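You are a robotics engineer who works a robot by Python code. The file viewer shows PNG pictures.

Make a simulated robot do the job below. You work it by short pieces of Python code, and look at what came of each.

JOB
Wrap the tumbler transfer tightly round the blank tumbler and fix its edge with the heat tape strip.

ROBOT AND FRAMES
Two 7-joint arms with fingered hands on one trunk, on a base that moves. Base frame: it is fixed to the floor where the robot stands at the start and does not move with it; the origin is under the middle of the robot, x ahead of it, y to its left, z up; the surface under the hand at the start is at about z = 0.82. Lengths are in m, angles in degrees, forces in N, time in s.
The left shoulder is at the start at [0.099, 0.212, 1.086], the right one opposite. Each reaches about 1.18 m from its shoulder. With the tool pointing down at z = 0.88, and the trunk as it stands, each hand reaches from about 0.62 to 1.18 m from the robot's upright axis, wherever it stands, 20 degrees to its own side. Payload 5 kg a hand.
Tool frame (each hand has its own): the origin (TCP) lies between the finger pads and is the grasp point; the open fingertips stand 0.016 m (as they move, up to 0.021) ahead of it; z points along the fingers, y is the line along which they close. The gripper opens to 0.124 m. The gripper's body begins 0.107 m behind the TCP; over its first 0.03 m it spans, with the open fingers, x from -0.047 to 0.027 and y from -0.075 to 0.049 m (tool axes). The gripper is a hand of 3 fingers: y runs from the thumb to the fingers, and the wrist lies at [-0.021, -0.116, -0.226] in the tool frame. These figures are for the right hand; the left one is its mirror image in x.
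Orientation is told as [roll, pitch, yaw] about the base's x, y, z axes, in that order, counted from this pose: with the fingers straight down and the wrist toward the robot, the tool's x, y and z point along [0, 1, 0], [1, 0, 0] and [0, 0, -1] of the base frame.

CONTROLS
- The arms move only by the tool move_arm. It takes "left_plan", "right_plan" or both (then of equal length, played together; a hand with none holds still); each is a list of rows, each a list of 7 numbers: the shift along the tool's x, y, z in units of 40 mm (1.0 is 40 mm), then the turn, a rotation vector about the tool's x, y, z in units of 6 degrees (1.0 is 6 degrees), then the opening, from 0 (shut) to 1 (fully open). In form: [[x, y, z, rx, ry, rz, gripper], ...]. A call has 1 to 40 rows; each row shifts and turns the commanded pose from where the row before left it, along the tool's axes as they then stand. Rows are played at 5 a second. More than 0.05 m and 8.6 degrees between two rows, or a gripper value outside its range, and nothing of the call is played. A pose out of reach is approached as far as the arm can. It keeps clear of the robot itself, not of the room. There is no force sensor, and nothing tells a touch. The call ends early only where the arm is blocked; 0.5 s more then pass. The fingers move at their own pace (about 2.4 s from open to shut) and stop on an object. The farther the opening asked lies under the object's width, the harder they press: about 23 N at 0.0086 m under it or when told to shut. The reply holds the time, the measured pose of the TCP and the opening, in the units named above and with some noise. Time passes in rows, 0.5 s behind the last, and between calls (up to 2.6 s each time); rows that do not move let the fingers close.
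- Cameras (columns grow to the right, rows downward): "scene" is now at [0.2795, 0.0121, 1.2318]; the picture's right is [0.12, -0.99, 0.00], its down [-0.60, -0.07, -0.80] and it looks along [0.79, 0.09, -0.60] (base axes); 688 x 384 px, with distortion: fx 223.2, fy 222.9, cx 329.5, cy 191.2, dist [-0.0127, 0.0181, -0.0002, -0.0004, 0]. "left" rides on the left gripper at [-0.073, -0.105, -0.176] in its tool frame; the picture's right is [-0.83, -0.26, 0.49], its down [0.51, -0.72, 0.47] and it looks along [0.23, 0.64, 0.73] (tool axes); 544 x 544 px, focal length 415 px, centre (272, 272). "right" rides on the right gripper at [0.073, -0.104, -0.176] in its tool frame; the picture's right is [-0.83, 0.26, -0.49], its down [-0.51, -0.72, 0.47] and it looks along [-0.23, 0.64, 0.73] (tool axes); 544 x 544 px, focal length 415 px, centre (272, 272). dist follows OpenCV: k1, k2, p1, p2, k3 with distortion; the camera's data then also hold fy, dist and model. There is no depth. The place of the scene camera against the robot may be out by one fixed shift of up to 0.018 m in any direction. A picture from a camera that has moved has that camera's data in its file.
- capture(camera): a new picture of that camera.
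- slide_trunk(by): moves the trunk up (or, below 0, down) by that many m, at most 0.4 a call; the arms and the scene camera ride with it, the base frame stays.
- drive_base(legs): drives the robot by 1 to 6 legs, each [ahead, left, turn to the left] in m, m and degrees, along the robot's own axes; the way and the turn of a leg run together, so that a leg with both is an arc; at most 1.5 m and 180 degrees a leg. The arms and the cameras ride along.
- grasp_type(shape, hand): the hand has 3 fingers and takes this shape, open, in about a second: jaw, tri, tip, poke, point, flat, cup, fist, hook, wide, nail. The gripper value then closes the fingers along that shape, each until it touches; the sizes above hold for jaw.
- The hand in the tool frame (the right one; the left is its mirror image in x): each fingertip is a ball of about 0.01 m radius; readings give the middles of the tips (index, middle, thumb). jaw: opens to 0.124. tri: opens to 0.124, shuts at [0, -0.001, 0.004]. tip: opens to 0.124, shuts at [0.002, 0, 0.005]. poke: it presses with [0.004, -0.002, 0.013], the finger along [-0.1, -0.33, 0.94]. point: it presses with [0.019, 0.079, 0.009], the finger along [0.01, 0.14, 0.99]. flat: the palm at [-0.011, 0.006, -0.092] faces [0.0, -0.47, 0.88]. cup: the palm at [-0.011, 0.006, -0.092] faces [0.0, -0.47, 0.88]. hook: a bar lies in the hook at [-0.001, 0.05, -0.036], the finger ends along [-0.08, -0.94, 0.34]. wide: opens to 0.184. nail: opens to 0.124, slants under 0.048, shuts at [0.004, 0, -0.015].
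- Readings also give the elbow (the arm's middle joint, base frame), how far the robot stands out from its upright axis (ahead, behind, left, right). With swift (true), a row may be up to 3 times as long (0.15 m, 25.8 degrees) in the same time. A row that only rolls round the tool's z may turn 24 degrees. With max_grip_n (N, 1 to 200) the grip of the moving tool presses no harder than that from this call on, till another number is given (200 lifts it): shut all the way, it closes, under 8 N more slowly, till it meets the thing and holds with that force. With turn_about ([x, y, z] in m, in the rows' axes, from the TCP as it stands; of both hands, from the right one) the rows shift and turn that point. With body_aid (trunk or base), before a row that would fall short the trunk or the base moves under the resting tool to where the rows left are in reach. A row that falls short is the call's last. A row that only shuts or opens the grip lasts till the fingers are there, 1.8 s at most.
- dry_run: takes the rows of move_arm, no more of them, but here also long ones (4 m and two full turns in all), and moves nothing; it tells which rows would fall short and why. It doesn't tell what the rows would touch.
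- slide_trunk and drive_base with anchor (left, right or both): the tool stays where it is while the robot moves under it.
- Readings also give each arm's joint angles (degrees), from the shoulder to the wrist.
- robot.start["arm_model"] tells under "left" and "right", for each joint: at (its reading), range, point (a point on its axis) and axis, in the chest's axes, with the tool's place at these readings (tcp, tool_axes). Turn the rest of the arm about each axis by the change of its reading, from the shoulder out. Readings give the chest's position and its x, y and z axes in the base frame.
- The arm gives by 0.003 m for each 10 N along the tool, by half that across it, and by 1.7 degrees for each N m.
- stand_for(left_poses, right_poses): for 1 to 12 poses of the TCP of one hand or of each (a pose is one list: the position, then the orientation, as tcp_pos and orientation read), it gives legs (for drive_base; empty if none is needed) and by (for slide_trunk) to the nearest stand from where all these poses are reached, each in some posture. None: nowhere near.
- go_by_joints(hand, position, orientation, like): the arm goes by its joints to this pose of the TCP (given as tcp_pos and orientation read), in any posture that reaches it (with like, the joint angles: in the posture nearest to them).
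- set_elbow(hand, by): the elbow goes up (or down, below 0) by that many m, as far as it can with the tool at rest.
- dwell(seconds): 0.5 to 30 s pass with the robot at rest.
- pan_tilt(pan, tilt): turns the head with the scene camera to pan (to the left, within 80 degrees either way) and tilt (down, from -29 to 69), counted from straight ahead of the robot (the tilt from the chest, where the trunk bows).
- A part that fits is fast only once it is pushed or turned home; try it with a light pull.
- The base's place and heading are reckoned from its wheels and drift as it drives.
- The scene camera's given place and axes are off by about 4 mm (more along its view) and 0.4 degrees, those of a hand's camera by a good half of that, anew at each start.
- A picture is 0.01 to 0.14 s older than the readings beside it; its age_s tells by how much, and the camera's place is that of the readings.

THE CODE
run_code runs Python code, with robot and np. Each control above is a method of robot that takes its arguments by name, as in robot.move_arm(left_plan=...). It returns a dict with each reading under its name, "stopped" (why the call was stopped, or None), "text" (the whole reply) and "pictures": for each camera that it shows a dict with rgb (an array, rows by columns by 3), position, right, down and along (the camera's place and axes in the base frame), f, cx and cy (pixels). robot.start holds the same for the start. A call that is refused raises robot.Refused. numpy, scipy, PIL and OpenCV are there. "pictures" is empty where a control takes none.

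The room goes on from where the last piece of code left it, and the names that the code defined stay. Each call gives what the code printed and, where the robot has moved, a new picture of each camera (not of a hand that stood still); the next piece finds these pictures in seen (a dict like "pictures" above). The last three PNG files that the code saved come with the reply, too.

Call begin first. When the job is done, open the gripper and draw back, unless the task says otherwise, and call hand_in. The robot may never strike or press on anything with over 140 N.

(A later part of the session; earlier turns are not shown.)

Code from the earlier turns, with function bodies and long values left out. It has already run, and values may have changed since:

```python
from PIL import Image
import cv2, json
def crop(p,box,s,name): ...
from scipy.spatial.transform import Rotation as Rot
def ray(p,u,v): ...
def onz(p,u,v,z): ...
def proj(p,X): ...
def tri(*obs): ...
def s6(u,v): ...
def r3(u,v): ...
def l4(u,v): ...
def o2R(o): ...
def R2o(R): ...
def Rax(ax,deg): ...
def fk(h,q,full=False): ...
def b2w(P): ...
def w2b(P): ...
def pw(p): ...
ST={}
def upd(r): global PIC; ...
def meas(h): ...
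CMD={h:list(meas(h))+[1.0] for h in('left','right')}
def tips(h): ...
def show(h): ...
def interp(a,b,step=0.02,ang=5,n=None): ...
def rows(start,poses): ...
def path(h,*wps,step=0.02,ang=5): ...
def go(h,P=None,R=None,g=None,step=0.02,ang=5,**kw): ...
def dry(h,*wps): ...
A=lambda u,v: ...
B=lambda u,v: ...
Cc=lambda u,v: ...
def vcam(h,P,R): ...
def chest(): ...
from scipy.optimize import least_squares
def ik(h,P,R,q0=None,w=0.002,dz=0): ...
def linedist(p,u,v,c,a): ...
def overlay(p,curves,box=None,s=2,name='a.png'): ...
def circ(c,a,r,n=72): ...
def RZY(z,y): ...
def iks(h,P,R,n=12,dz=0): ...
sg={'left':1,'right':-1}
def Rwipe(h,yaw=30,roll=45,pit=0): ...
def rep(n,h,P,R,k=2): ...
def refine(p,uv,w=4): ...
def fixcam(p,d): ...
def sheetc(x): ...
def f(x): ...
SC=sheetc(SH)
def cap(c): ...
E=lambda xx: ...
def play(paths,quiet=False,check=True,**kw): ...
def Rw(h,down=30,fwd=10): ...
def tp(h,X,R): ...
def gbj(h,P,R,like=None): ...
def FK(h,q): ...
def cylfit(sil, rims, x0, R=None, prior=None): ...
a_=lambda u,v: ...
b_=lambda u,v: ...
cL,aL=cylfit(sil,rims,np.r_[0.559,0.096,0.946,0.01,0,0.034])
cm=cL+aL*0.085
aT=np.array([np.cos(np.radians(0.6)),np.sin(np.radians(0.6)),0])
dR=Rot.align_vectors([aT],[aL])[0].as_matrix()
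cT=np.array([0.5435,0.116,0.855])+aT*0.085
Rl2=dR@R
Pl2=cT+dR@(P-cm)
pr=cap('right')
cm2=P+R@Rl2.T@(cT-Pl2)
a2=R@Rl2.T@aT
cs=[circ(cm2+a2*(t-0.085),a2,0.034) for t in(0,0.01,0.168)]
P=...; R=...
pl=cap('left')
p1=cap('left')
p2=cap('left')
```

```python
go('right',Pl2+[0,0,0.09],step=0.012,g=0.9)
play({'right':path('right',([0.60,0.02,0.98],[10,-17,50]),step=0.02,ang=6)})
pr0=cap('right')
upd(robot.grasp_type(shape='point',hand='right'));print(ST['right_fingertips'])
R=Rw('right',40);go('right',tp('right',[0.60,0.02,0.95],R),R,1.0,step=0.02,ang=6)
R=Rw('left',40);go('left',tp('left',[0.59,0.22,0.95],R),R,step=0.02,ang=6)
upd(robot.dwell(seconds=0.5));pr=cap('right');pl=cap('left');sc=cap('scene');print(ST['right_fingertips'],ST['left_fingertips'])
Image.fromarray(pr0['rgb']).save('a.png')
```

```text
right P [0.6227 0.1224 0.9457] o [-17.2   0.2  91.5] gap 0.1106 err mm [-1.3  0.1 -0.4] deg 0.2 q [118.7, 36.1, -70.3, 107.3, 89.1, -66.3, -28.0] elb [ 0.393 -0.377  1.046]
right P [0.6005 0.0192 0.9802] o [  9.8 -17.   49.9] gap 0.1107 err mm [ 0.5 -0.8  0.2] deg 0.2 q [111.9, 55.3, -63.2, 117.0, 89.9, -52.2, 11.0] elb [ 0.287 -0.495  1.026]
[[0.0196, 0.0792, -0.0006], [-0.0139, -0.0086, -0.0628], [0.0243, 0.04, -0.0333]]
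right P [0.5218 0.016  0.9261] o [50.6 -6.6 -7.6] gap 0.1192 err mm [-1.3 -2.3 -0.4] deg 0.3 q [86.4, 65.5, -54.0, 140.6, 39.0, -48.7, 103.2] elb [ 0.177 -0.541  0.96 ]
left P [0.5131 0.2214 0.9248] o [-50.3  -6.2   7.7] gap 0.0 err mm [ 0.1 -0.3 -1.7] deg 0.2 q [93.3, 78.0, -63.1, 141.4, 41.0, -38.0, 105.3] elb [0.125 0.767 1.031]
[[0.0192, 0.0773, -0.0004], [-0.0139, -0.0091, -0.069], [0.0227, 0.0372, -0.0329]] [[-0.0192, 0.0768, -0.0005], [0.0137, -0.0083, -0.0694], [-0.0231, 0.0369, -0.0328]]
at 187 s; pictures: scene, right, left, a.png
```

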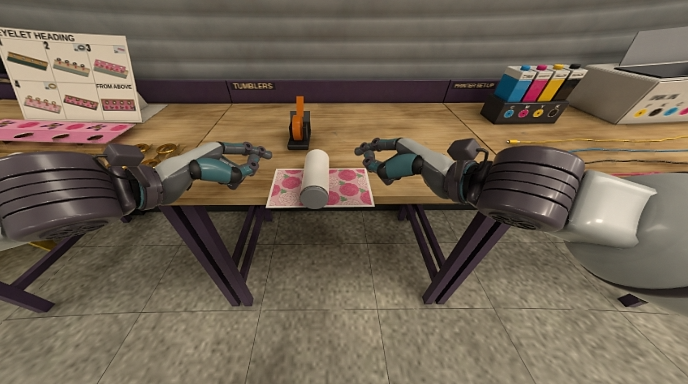

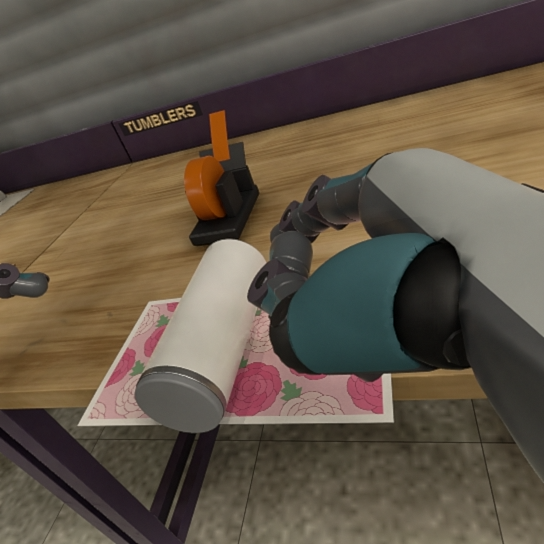

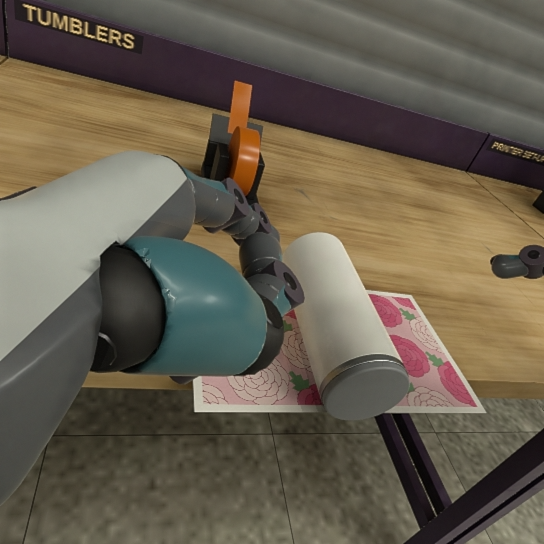

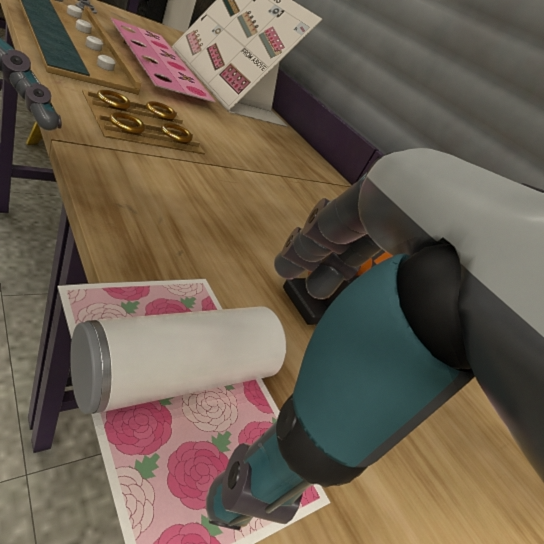

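```python
r=upd(robot.slide_trunk(by=0.06));print(r['stopped'],chest(),r['trunk travel left (down, up)'])
for h in CMD: CMD[h][0],CMD[h][1]=meas(h)
RL=Rw('left',35);RR=Rw('right',35)
play({'left':path('left',(tp('left',[0.59,0.215,0.94],RL),RL)),'right':path('right',(tp('right',[0.59,0.02,0.94],RR),RR))})
upd(robot.dwell(seconds=0.5));pr=cap('right');pl=cap('left');sc=cap('scene')
crop(pr,(60,210,330,450),4,'a.png');crop(pl,(240,210,510,450),4,'b.png')
def rep(n,h,P,R,q0=None):
    q,e,a,pts=ik(h,np.array(P),R,q0);print(n,q,e,a,pts[3].round(2))
rep('tape side','left',[0.96,0.19,0.937],RZY([0,-1,0],[0.79,0,-0.62]),[106, 25, -51, 47, 112, -54, 60])
```

```text
None (array([-0.0301,  0.0948,  1.1544]), array([[ 0.8354,  0.0119,  0.5494],
       [-0.01  ,  0.9999, -0.0065],
       [-0.5494, -0.0001,  0.8355]])) [-0.335, 0.228]
left P [0.5135 0.2152 0.9159] o [-55.2  -5.7   8.3] gap 0.0 err mm [ 0.5  0.5 -0.6] deg 0.2 q [49.8, 65.8, -28.1, 137.6, 39.1, -38.2, 92.7] elb [0.088 0.733 0.95 ]
right P [0.5105 0.0186 0.9178] o [55.5 -5.6 -8.4] gap 0.1192 err mm [-2.5 -1.7  1.3] deg 0.2 q [50.0, 51.1, -25.8, 138.4, 38.1, -50.4, 85.3] elb [ 0.099 -0.483  0.857]
tape side [101.  23. -50.  41. 114. -54.  53.] 0.0 0.0 [0.42 0.46 0.99]
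at 190 s; pictures: scene, right, left, a.png, b.png
```

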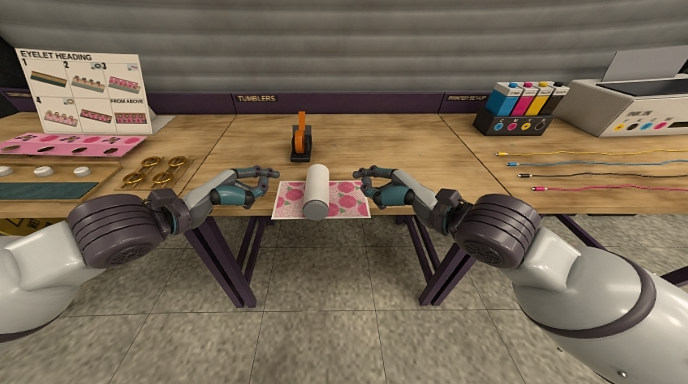

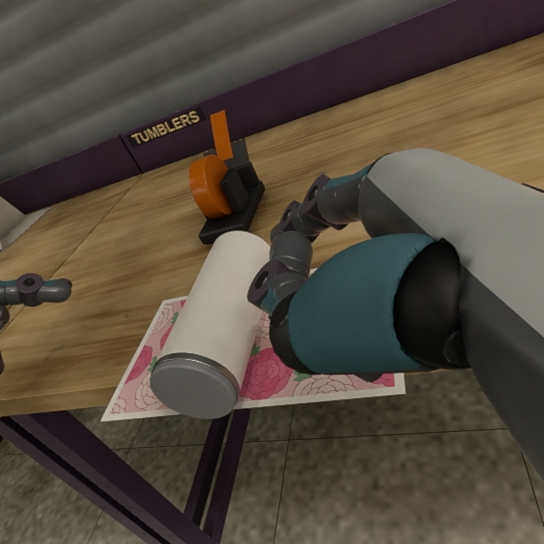

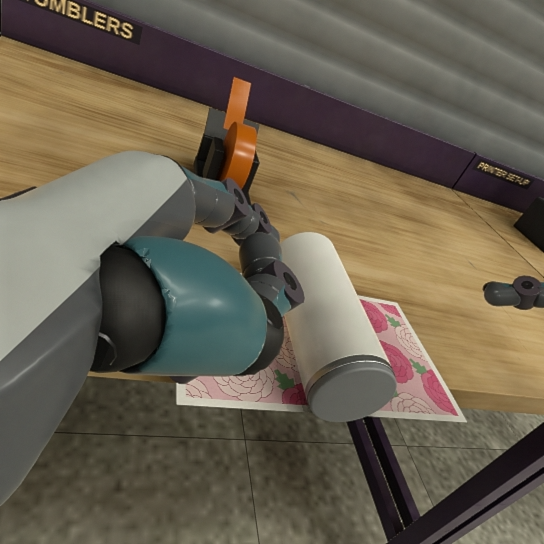

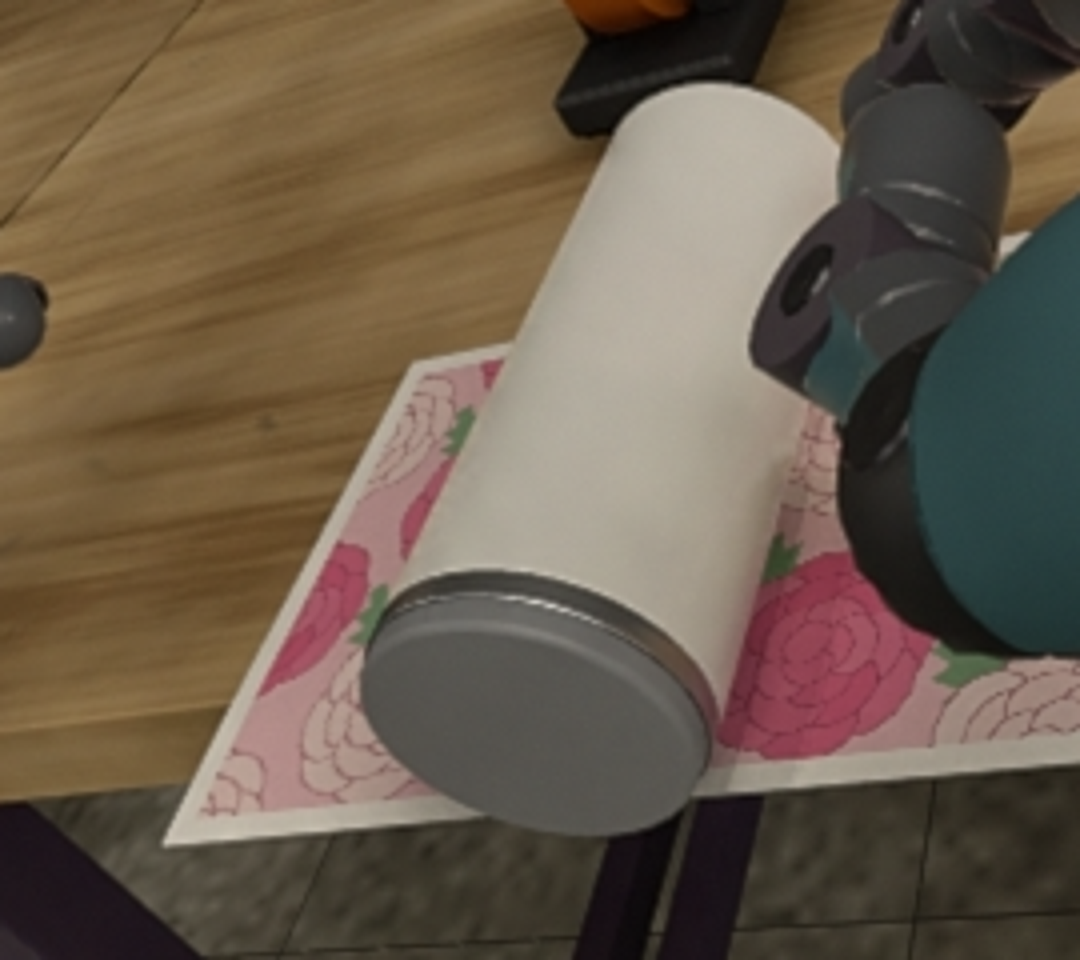

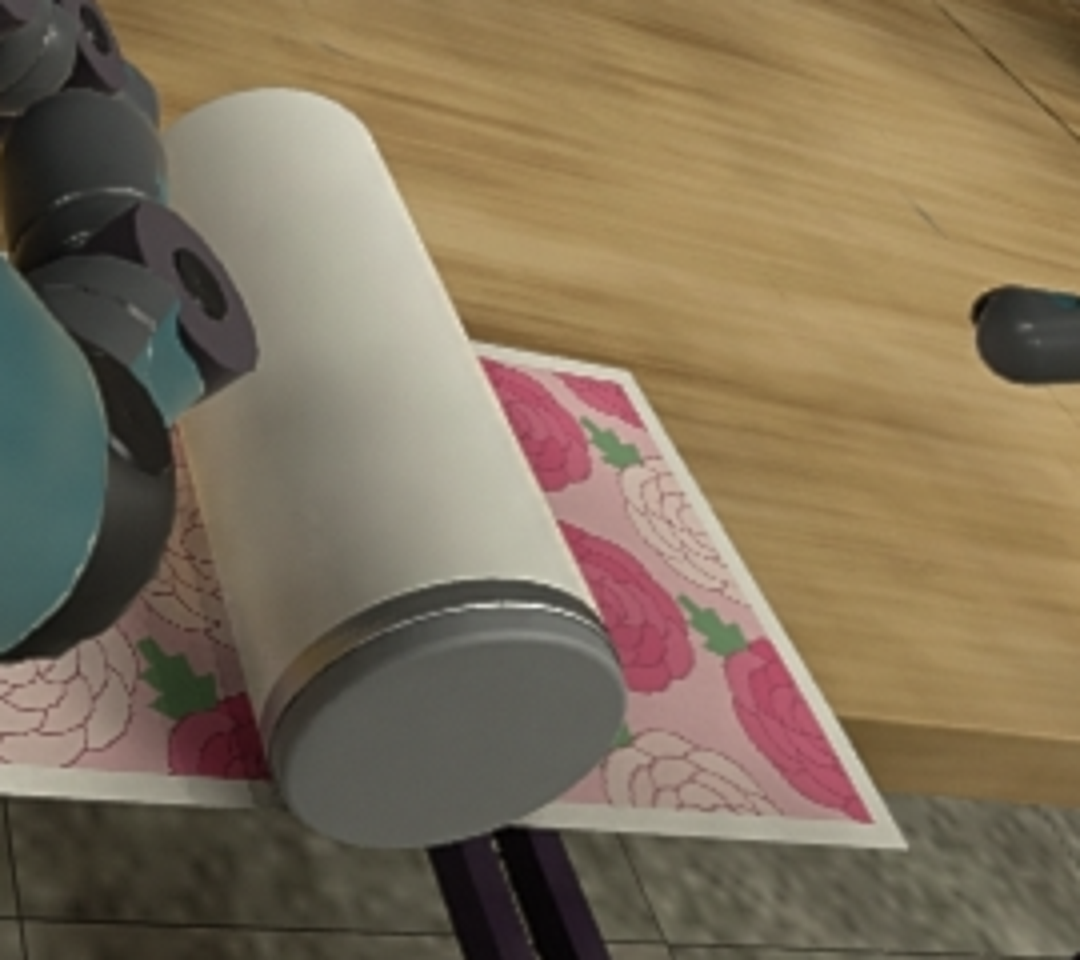

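```python
a_=lambda u,v:(pr,60+u/4,210+v/4)
b_=lambda u,v:(pl,240+u/4,210+v/4)
sil=[a_(607,150),a_(507,345),a_(402,573),a_(800,425),a_(775,520),a_(728,690),b_(378,150),b_(472,340),b_(585,585),b_(178,430),b_(212,545),b_(254,695)]
rims=[a_(u,v)+(0.010,0) for u,v in((420,580),(490,570),(600,597),(680,657))]+[b_(u,v)+(0.010,0) for u,v in((290,665),(380,602),(480,578),(560,591))]+[a_(u,v)+(0.168,-0.001) for u,v in((640,106),(710,83),(800,110))]+[b_(u,v)+(0.168,-0.001) for u,v in((200,106),(275,88),(345,107))]
cL,aL=cylfit(sil,rims,np.r_[0.544,0.12,0.855,0.01,0,0.034])
cL,aL=cylfit(sil,rims,np.r_[0.544,0.12,0.855,0.01,0,0.034],prior=lambda x:[(x[2]-x[5]-0.8208)*5,x[4]*1])
print('FL',onz(*a_(412,362),.8207),'NL',onz(*a_(163,847),.8207),onz(pl,176.5,404,.8207),'FR',onz(*b_(629,370),.8207),'NR',onz(*b_(908,849),.8207),onz(pr,405.5,393.5,.8207));print(SC)
print(proj(pr,tips('left')[0]),proj(pl,tips('right')[0]),tips('left')[0],tips('right')[0])
overlay(pr,[tips('left')[:1]],(10,260,100,320),8,'a.png');overlay(pl,[tips('right')[:1]],(454,260,544,320),8,'b.png')
```

```text
lid c [0.5436 0.12   0.8551] yaw,pitch [-1.0734 -0.1761] R [0.034] res [-0.8 -0.1 -1.5  0.2  0.7  1.   0.1  1.   0.6  0.5 -0.5 -1.2 -1.3 -1.2 -1.  -1.5  0.5  1.3  1.6  1.2 -1.3 -2.1 -1.9  2.   1.9  1.8]
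lid c [0.5438 0.12   0.8548] yaw,pitch [-1.0781 -0.0075] R [0.034] res [-0.9 -0.  -1.3  0.2  0.6  0.9 -0.   1.1  0.8  0.5 -0.5 -1.3 -1.1 -1.  -1.  -1.6  0.4  1.3  1.8  1.4 -1.5 -2.3 -2.1  1.9  1.7  1.6  0.  -0.1]
FL [0.7078 0.2413 0.8207] NL [0.5475 0.2389 0.8207] [0.5512 0.2423 0.8207] FR [ 0.7158 -0.0288  0.8207] NR [ 0.5534 -0.0285  0.8207] [ 0.5496 -0.0299  0.8207]
[[ 0.7096  0.2432  0.8206]
 [ 0.5478  0.2415  0.8206]
 [ 0.5506 -0.0294  0.8206]
 [ 0.7124 -0.0277  0.8206]]
[[ 57.9211 291.9015]] [[495.5327 296.0101]] [0.589  0.2156 0.9395] [0.5868 0.0182 0.9413]
at 190 s; pictures: a.png, b.png
```

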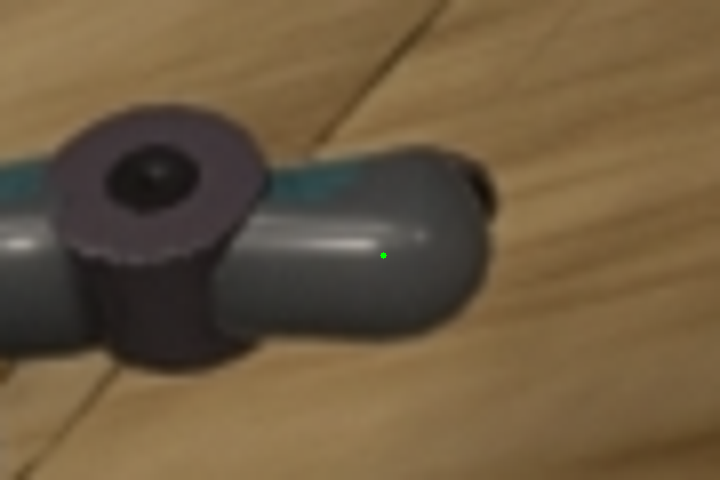

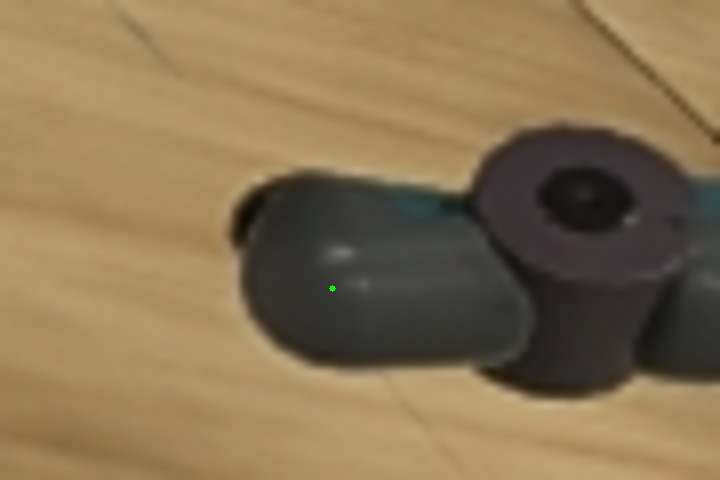

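```python
TIP={'left':np.array([-0.0192,0.0770,-0.0004]),'right':np.array([0.0192,0.0773,-0.0004])}
YC=0.1185;ZC=0.8548
def pol(th,r,x,yc=None): 
    yc=YC if yc is None else yc
    return np.array([x,yc-r*np.sin(np.radians(th)),ZC+r*np.cos(np.radians(th))])
def fp(h,X,down=30,fwd=10):
    R=Rw(h,down,fwd);return [tp(h,X,R),R,CMD[h][2]]
def ctip(h): return CMD[h][0]+CMD[h][1]@TIP[h]
def unpol(X,yc=None):
    yc=YC if yc is None else yc
    return round(float(np.degrees(np.arctan2(yc-X[1],X[2]-ZC))),1),round(float(np.hypot(yc-X[1],X[2]-ZC)),4),round(float(X[0]),4)
def st(h): print(h,'cmd',unpol(ctip(h)),'meas',unpol(tips(h)[0]),'tip',ST[h+'_fingertips'][0],'q4,6',ST[h+'_joint angles'][3],ST[h+'_joint angles'][5])
def fgo(h,X,down=30,fwd=10,step=0.01,**kw):
    w=fp(h,X,down,fwd);play({h:path(h,w,step=step,ang=4)},quiet=True,**kw)
fgo('right',pol(22,0.07,0.635),35)
for r_ in(0.050,0.047,0.045,0.044,0.043,0.042,0.041):
    fgo('right',pol(22,r_,0.635),35,step=0.005);upd(robot.dwell(seconds=0.5));st('right')
pl=cap('left');crop(pl,(240,210,510,450),4,'b.png')
```

```text
right cmd (22.0, 0.05, 0.635) meas (22.2, 0.0501, 0.6342) tip [0.0192, 0.0773, -0.0004] q4,6 130.2 -53.9
right cmd (22.0, 0.047, 0.635) meas (23.6, 0.0488, 0.6338) tip [0.0192, 0.0773, -0.0004] q4,6 130.1 -53.8
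right cmd (22.0, 0.045, 0.635) meas (24.8, 0.0465, 0.6332) tip [0.0192, 0.0773, -0.0004] q4,6 130.1 -53.6
right cmd (22.0, 0.044, 0.635) meas (23.4, 0.046, 0.6329) tip [0.0192, 0.0773, -0.0004] q4,6 130.1 -53.7
right cmd (22.0, 0.043, 0.635) meas (23.5, 0.0442, 0.6341) tip [0.0192, 0.0773, -0.0004] q4,6 130.0 -53.6
right cmd (22.0, 0.042, 0.635) meas (24.0, 0.043, 0.6335) tip [0.0192, 0.0773, -0.0004] q4,6 129.9 -53.4
right cmd (22.0, 0.041, 0.635) meas (24.5, 0.0416, 0.6337) tip [0.0192, 0.0773, -0.0004] q4,6 129.8 -53.1
at 200 s; pictures: scene, right, b.png
```

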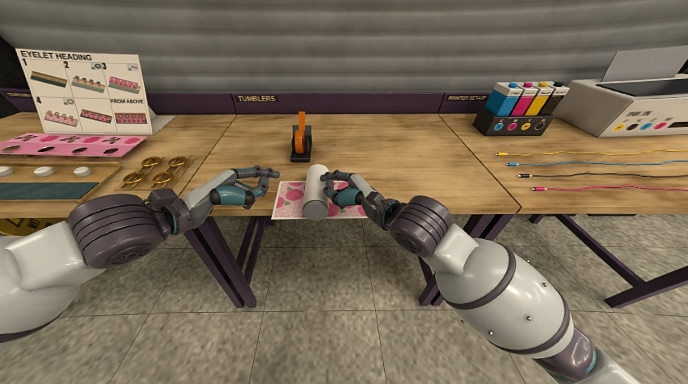

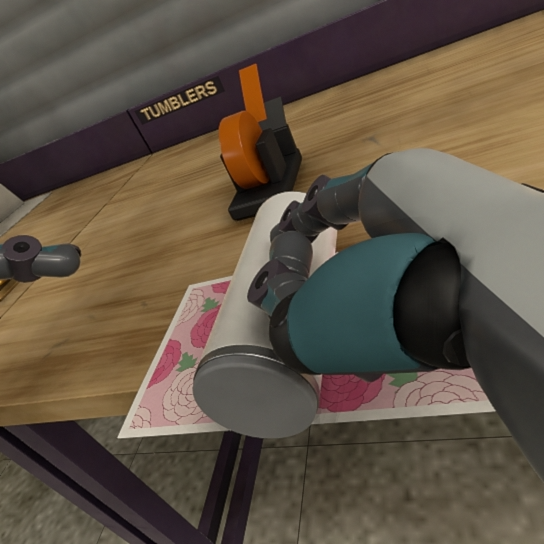

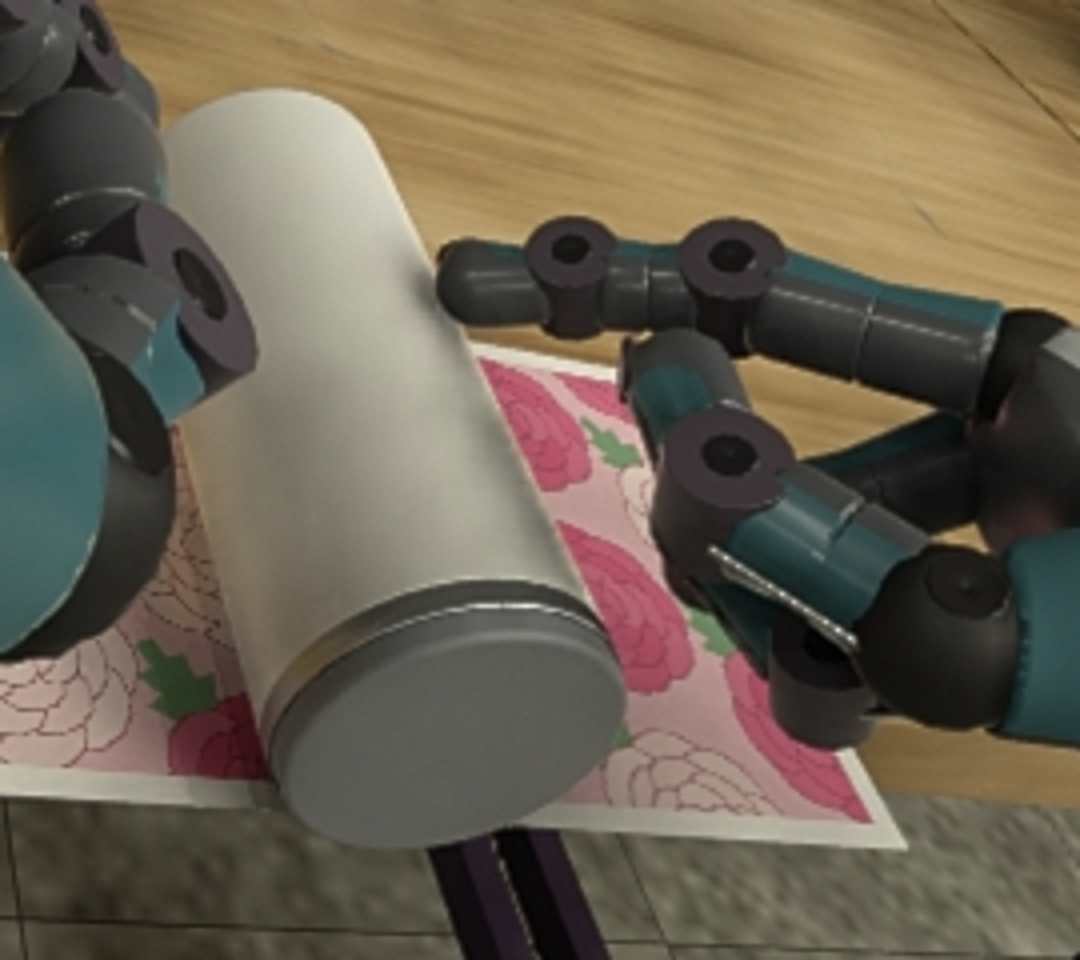

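```python
def track(p0,p1,uv,w=9,s=10):
    g0=cv2.cvtColor(p0['rgb'],cv2.COLOR_RGB2GRAY).astype(np.float32);g1=cv2.cvtColor(p1['rgb'],cv2.COLOR_RGB2GRAY).astype(np.float32)
    u,v=int(uv[0]),int(uv[1]);m=cv2.matchTemplate(g1[v-w-s:v+w+s+1,u-w-s:u+w+s+1],g0[v-w:v+w+1,u-w:u+w+1],cv2.TM_CCOEFF_NORMED)
    j,i=np.unravel_index(m.argmax(),m.shape)
    def sub(a,b,c): return 0.5*(a-c)/(a-2*b+c)
    dx=sub(*m[j,i-1:i+2]) if 0<i<2*s else 0;dy=sub(*m[j-1:j+2,i]) if 0<j<2*s else 0
    return np.round([i-s+dx,j-s+dy],2)
p0=pl
for r_ in(0.040,0.039,0.038):
    fgo('right',pol(22,r_,0.635),35,step=0.005);upd(robot.dwell(seconds=0.5));st('right');pl=cap('left')
    print('  tip',track(p0,pl,(356,279)),'dip',track(p0,pl,(382,273)),'thumb',track(p0,pl,(422,324)),'lid',track(p0,pl,(386,364)))
crop(pl,(300,230,420,330),8,'b.png')
```

```text
right cmd (22.0, 0.04, 0.635) meas (23.6, 0.0419, 0.6337) tip [0.0192, 0.0773, -0.0004] q4,6 129.7 -53.0
  tip [-1.13  0.04] dip [-1.13  0.12] thumb [-1.29  0.88] lid [-0.46  0.2 ]
right cmd (22.0, 0.039, 0.635) meas (25.1, 0.0425, 0.6366) tip [0.0187, 0.0795, -0.0012] q4,6 129.7 -52.9
  tip [-1.03 -1.05] dip [-1.59  0.93] thumb [-1.85  1.81] lid [-0.99 -1.01]
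right cmd (22.0, 0.038, 0.635) meas (22.3, 0.0392, 0.6343) tip [0.019, 0.077, 0.0007] q4,6 129.5 -52.8
  tip [-2.36  0.13] dip [-2.71  0.43] thumb [-3.69  0.91] lid [-2.73 -2.15]
at 203 s; pictures: scene, b.png
```

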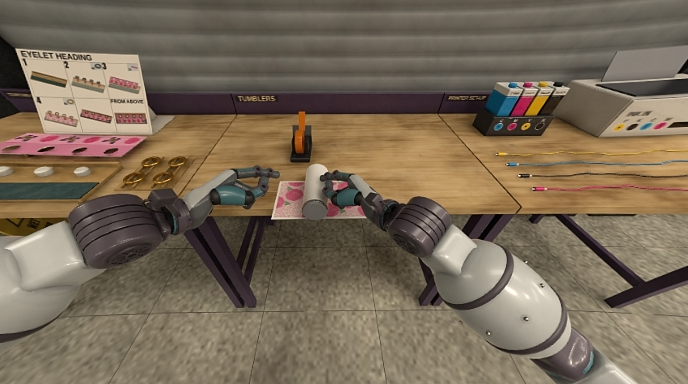

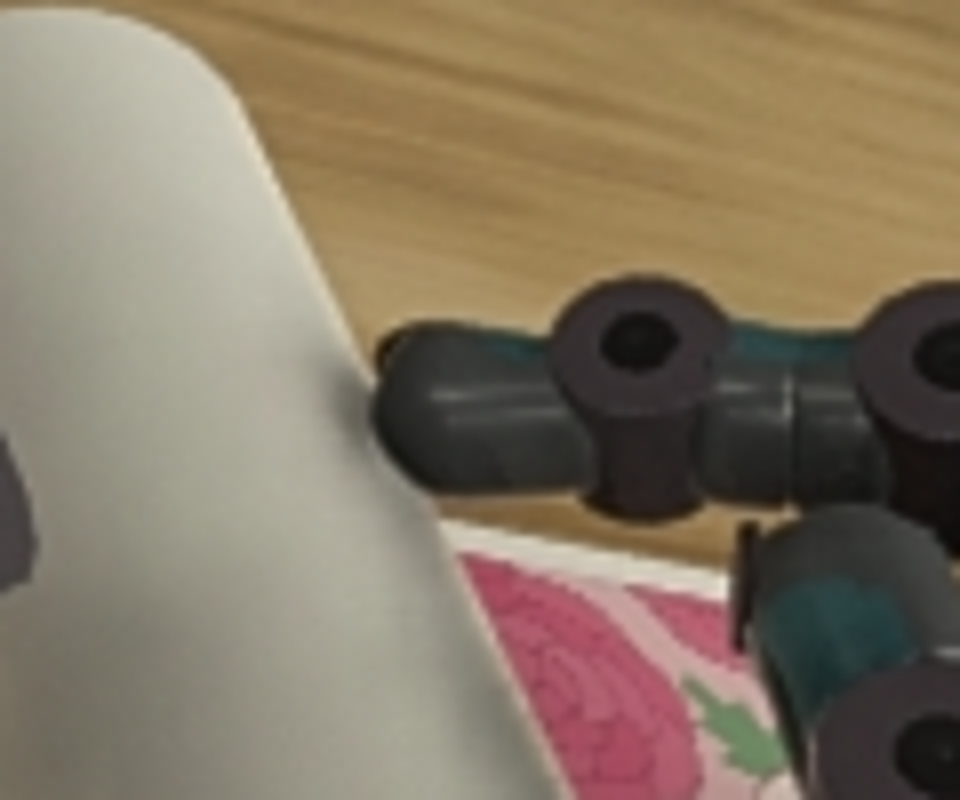

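```python
p0=pl
for i in range(2):
    upd(robot.dwell(seconds=4));pl=cap('left');st('right')
    print('  tip',track(p0,pl,(354,279)),'thumb',track(p0,pl,(419,325)),'lid',track(p0,pl,(383,362)),track(p0,pl,(345,419)))
```

```text
right cmd (22.0, 0.038, 0.635) meas (23.0, 0.0399, 0.6346) tip [0.019, 0.0776, 0.0] q4,6 129.6 -52.7
  tip [-0.22  0.14] thumb [-0.02  0.04] lid [-0.18  0.06] [-0.05 -0.06]
right cmd (22.0, 0.038, 0.635) meas (22.9, 0.0399, 0.6347) tip [0.019, 0.0776, 0.0] q4,6 129.5 -52.8
  tip [-0.31  0.1 ] thumb [0.03 0.14] lid [-0.95 -1.02] [-0.31 -0.88]
at 211 s; pictures: scene, right
```

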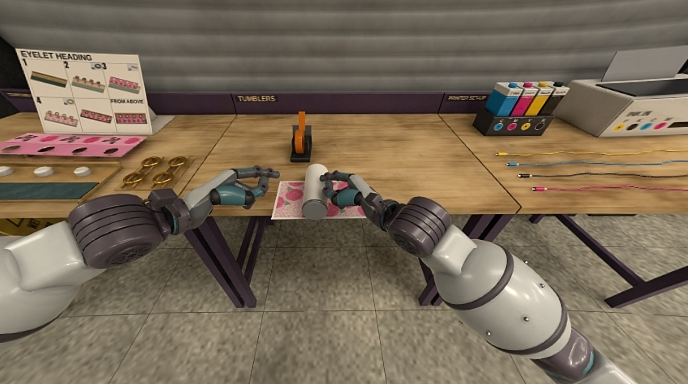

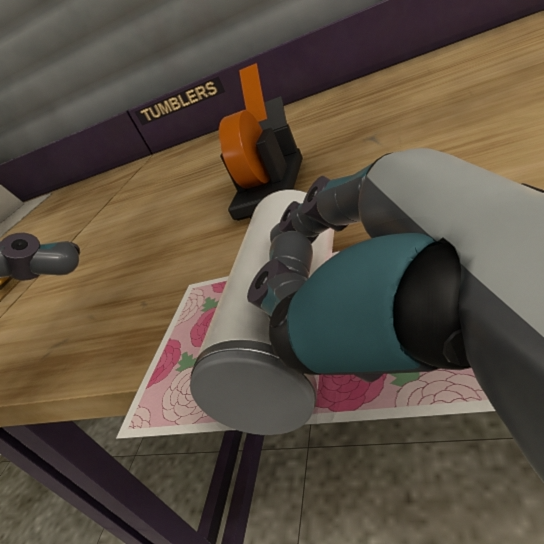

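```python
YC=0.1202
play({'left':path('left',fp('left',[0.575,0.285,0.89],20),fp('left',[0.566,0.28,0.80],12),fp('left',[0.569,0.21,0.80],12),step=0.012,ang=4)})
st('left');print(tips('left'))
pl=cap('left');pr=cap('right');sc=cap('scene');crop(sc,(220,150,400,260),5,'a.png')
```

```text
left P [0.4936 0.2021 0.7799] o [-78.   -2.4   9.6] gap 0.0 err mm [0.4 1.6 1.5] deg 0.4 q [28.8, 54.8, -27.8, 123.4, 33.7, -4.7, 90.5] elb [0.006 0.69  0.851]
left cmd (-121.4, 0.1052, 0.569) meas (-120.1, 0.1053, 0.5691) tip [-0.0192, 0.0768, -0.0005] q4,6 123.4 -4.7
[[0.5691 0.2113 0.802 ]
 [0.4736 0.2705 0.7806]
 [0.5242 0.2349 0.8108]]
at 216 s; pictures: scene, right, left, a.png
```

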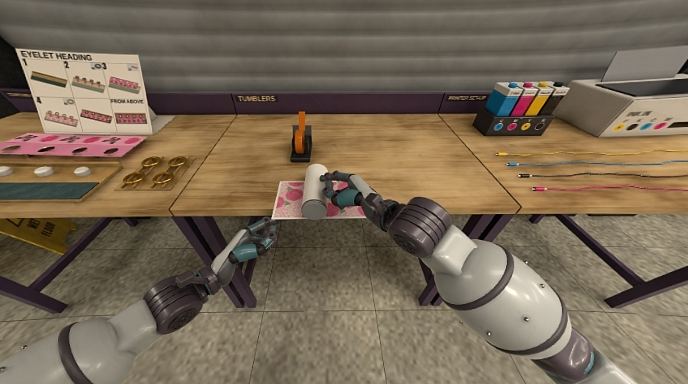

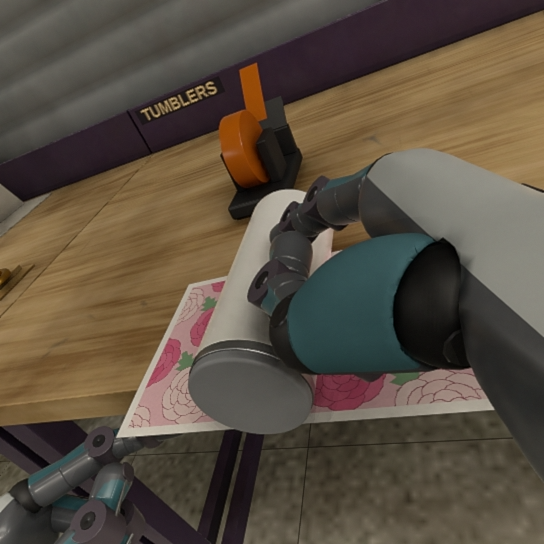

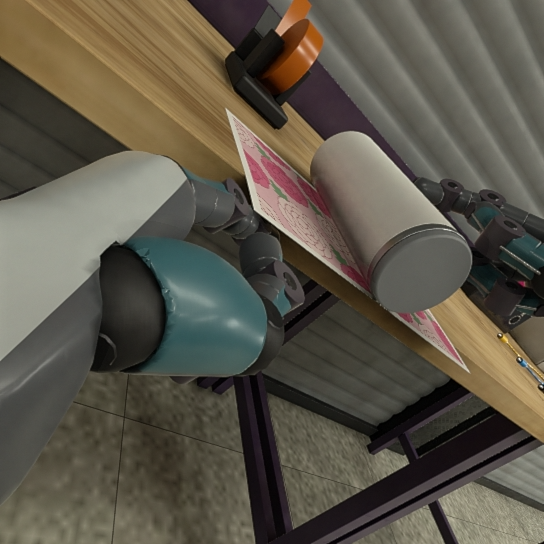

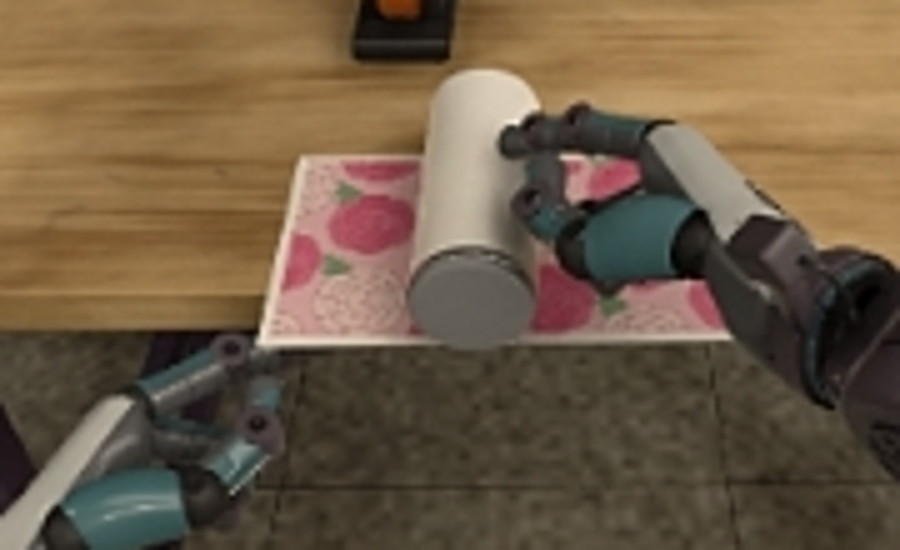

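```python
RE=0.0345;RB=0.0095
def inv(h,phi,m,x,extra=0):
    ph=np.radians(phi);l=m-RE*ph
    u=(RE+RB+extra)*np.sin(ph)+l*np.cos(ph);w=-(RE+RB+extra)*np.cos(ph)+l*np.sin(ph)
    return np.array([x,YC+sg[h]*u,ZC+w])
wp=[fp('left',inv('left',ph,m,x),dn) for ph,m,x,dn in((0,0.088,0.569,12),(10,0.086,0.569,13),(20,0.084,0.570,14),(30,0.082,0.576,16),(42,0.080,0.590,18),(55,0.079,0.605,20))]
play({'left':path('left',*wp,step=0.006,ang=4)});st('left')
def views(bl=(240,150,510,420),br=(60,200,330,470)):
    global pl,pr,sc
    pl=cap('left');pr=cap('right');sc=cap('scene')
    crop(sc,(250,140,385,240),7,'a.png');crop(pl,bl,3.5,'b.png');crop(pr,br,3.5,'c.png')
views()
```

```text
left P [0.5288 0.1772 0.8435] o [-70.1  -3.8   9.6] gap 0.0 err mm [-0.4  1.  -0.9] deg 0.5 q [40.6, 54.7, -29.7, 128.5, 31.0, -22.0, 94.6] elb [0.06  0.686 0.856]
left cmd (-78.8, 0.0636, 0.605) meas (-79.3, 0.0647, 0.6042) tip [-0.0192, 0.0768, -0.0005] q4,6 128.5 -22.0
at 220 s; pictures: scene, right, left, a.png, b.png, c.png
```

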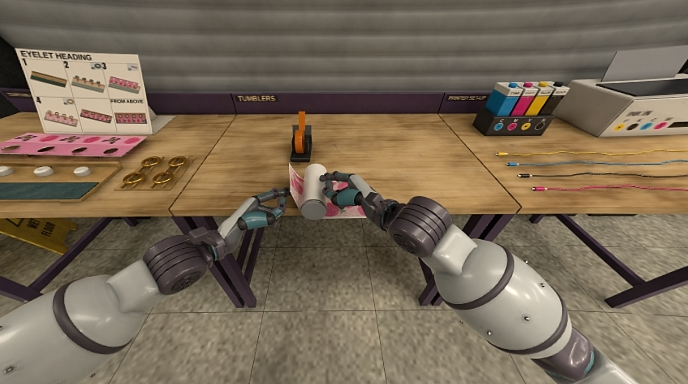

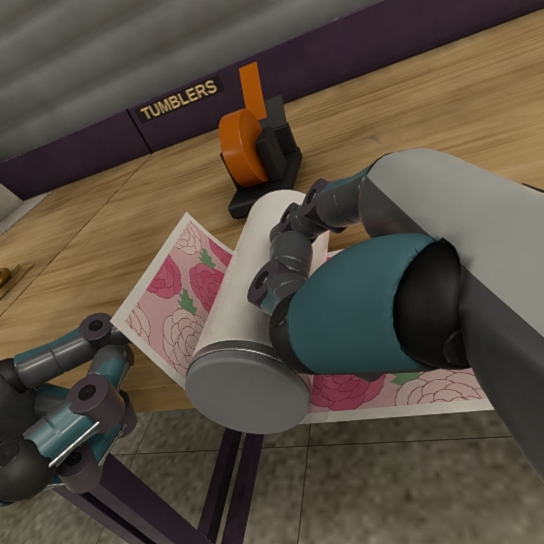

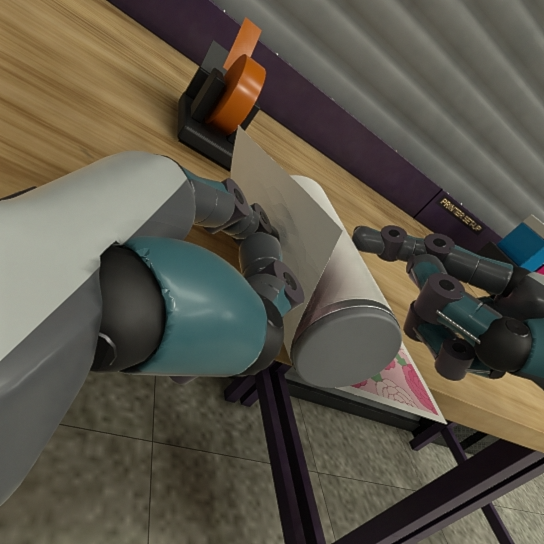

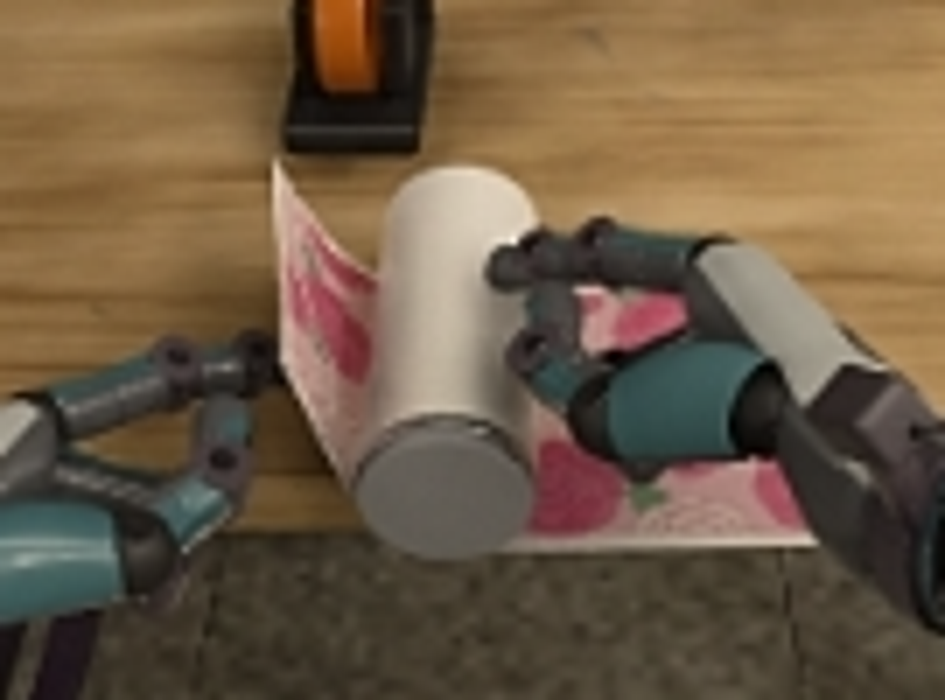

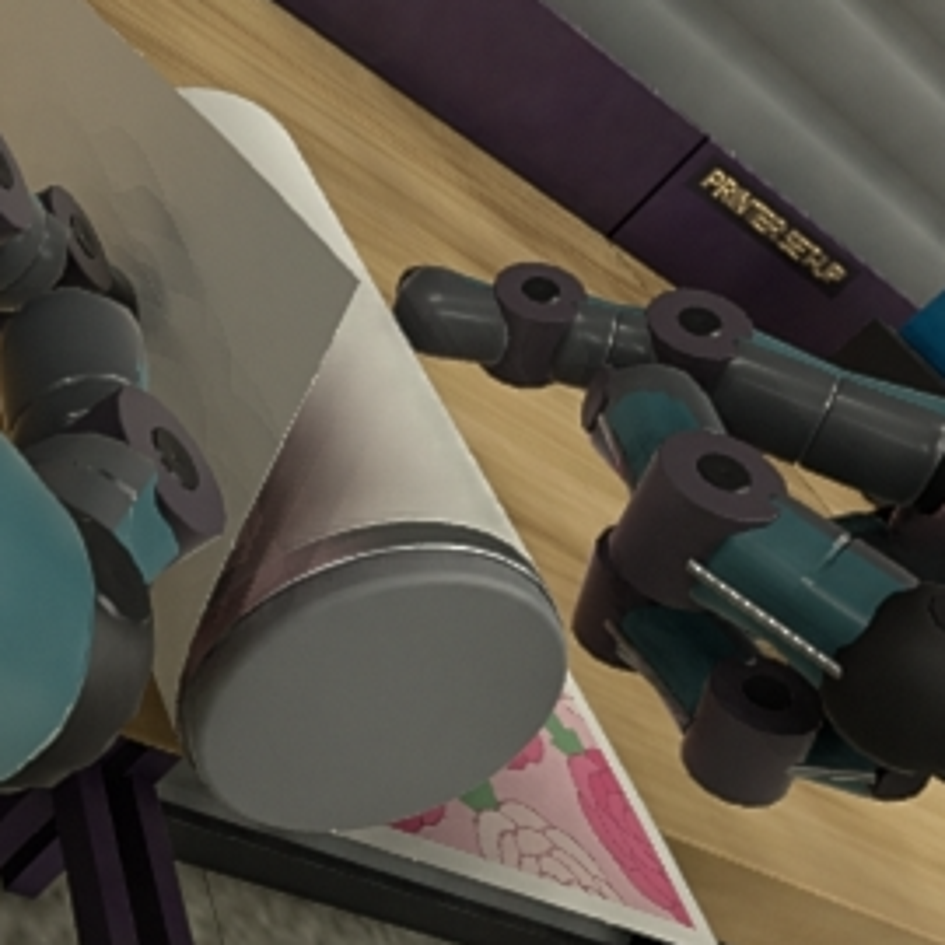

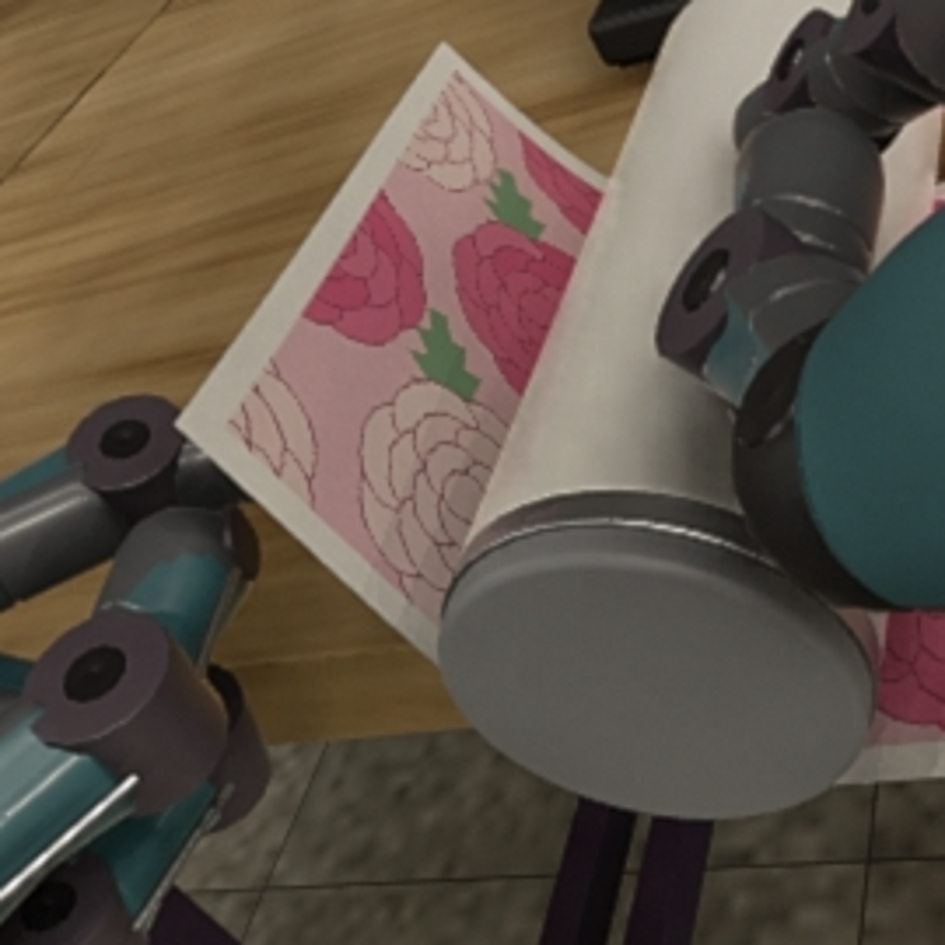

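```python
from scipy.ndimage import map_coordinates,gaussian_filter
def lidfit(p,y0,x0=0.548,r=0.0338,dy=0.012):
    im=gaussian_filter(np.log(p['rgb'].astype(float)+20),(0.6,0.6,0));best=[]
    t=np.radians(np.arange(0,360,3));U=np.stack([0*t,np.sin(t),np.cos(t)],1)
    for y in np.arange(y0-dy,y0+dy,0.0003):
      for z in np.arange(ZC-0.004,ZC+0.0041,0.0005):
        c=np.array([x0,y,z]);a=proj(p,c+U*(r-0.0005))-.5;b=proj(p,c+U*(r+0.0005))-.5
        d=np.sqrt(sum((map_coordinates(im[...,k],a.T[::-1],order=1,mode='nearest')-map_coordinates(im[...,k],b.T[::-1],order=1,mode='nearest'))**2 for k in range(3)))
        best.append((np.minimum(d,0.35).mean(),y,z))
    s,y,z=max(best);return round(y,4),round(z,4),round(s,3)
fl,fr=lidfit(pl,0.122),lidfit(pr,0.122);print(fl,fr)
overlay(pl,[circ([0.548,fl[0],fl[1]],[1,0,0],0.0338)],(270,270,430,410),5,'a.png');overlay(pr,[circ([0.548,fr[0],fr[1]],[1,0,0],0.0338)],(170,320,330,460),5,'b.png')
b_=lambda u,v:(pl,240+u/3.5,150+v/3.5)
a_=lambda u,v:(pr,60+u/3.5,200+v/3.5)
sil=[b_(305,165),b_(395,325),b_(520,555),a_(670,40),a_(605,190),a_(470,530)]
for p,u,v in sil:
    o,d=ray(p,u,v)
    s=least_squares(lambda y:linedist(p,u,v,np.array([0.6,y[0],ZC]),np.array([1.,0,0]))-0.034,[0.12]);n=np.cross(d,[1,0,0]);tt=np.linalg.lstsq(np.stack([d,[-1,0,0],n],1),np.array([0,s.x[0],ZC])-o,rcond=None)[0];print('x',round(tt[1],3),'yc',s.x)
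```

```text
(np.float64(0.1226), np.float64(0.8553), np.float64(0.198)) (np.float64(0.1238), np.float64(0.8563), np.float64(0.16))
x 0.709 yc [0.1201]
x 0.638 yc [0.1206]
x 0.565 yc [0.1227]
x 0.709 yc [0.1235]
x 0.651 yc [0.1251]
x 0.562 yc [0.125]
at 220 s; pictures: a.png, b.png
```

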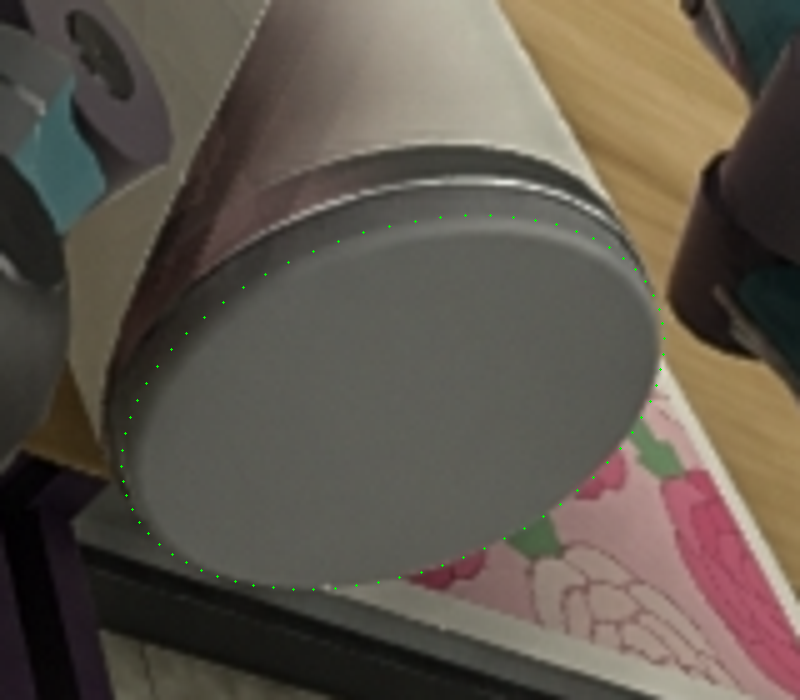

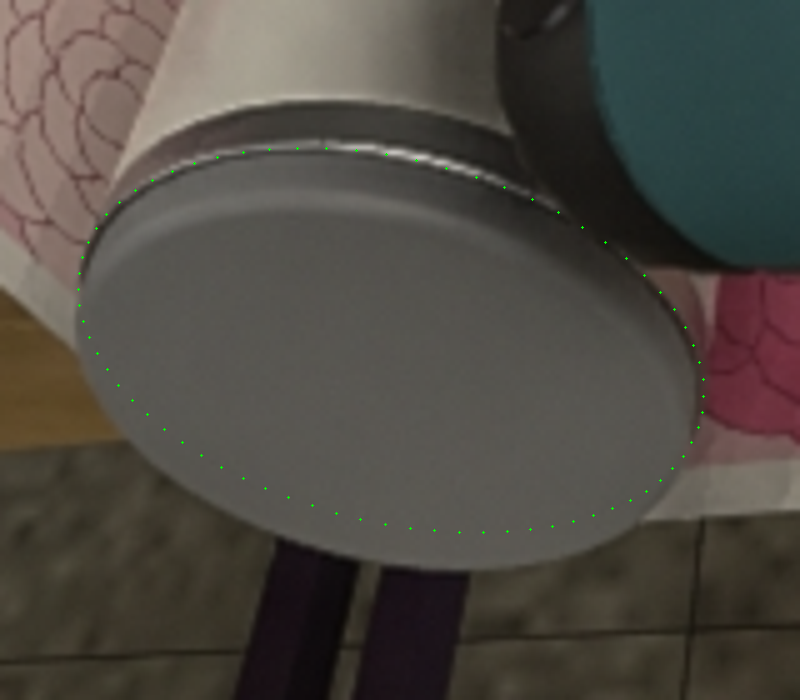

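```python
YH={'left':0.1215,'right':0.1245}
def pol(h,th,r,x): return np.array([x,YH[h]-r*np.sin(np.radians(th)),ZC+r*np.cos(np.radians(th))])
def st(h): print(h,'cmd',unpol(ctip(h),YH[h]),'meas',unpol(tips(h)[0],YH[h]),'tip',ST[h+'_fingertips'][0],'q4,6',ST[h+'_joint angles'][3],ST[h+'_joint angles'][5])
YC=YH['left']
wp=[fp('left',inv('left',ph,m,x),dn) for ph,m,x,dn in((68,0.075,0.615,22),(80,0.072,0.622,24),(92,0.070,0.625,26),(104,0.069,0.625,28))]+[fp('left',pol('left',-62,0.0445,0.625),30)]
play({'left':path('left',*wp,step=0.005,ang=4)},quiet=True);st('left');st('right')
wp=[fp('right',pol('right',th,r_,0.63),dn) for th,r_,dn in((31,0.046,35),(42,0.046,33),(55,0.046,30),(55,0.0435,30))]
play({'right':path('right',*wp,step=0.005,ang=4)},quiet=True);st('right')
views((240,180,510,450),(60,200,330,470))
```

```text
left cmd (-62.0, 0.0445, 0.625) meas (-63.2, 0.0444, 0.626) tip [-0.0192, 0.0768, -0.0005] q4,6 129.5 -35.0
right cmd (29.9, 0.0406, 0.635) meas (30.6, 0.0427, 0.6352) tip [0.019, 0.0779, 0.0002] q4,6 129.6 -52.9
right cmd (55.0, 0.0435, 0.63) meas (56.0, 0.0452, 0.6309) tip [0.018, 0.0769, -0.0004] q4,6 128.8 -45.4
at 224 s; pictures: scene, right, left, a.png, b.png, c.png
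```

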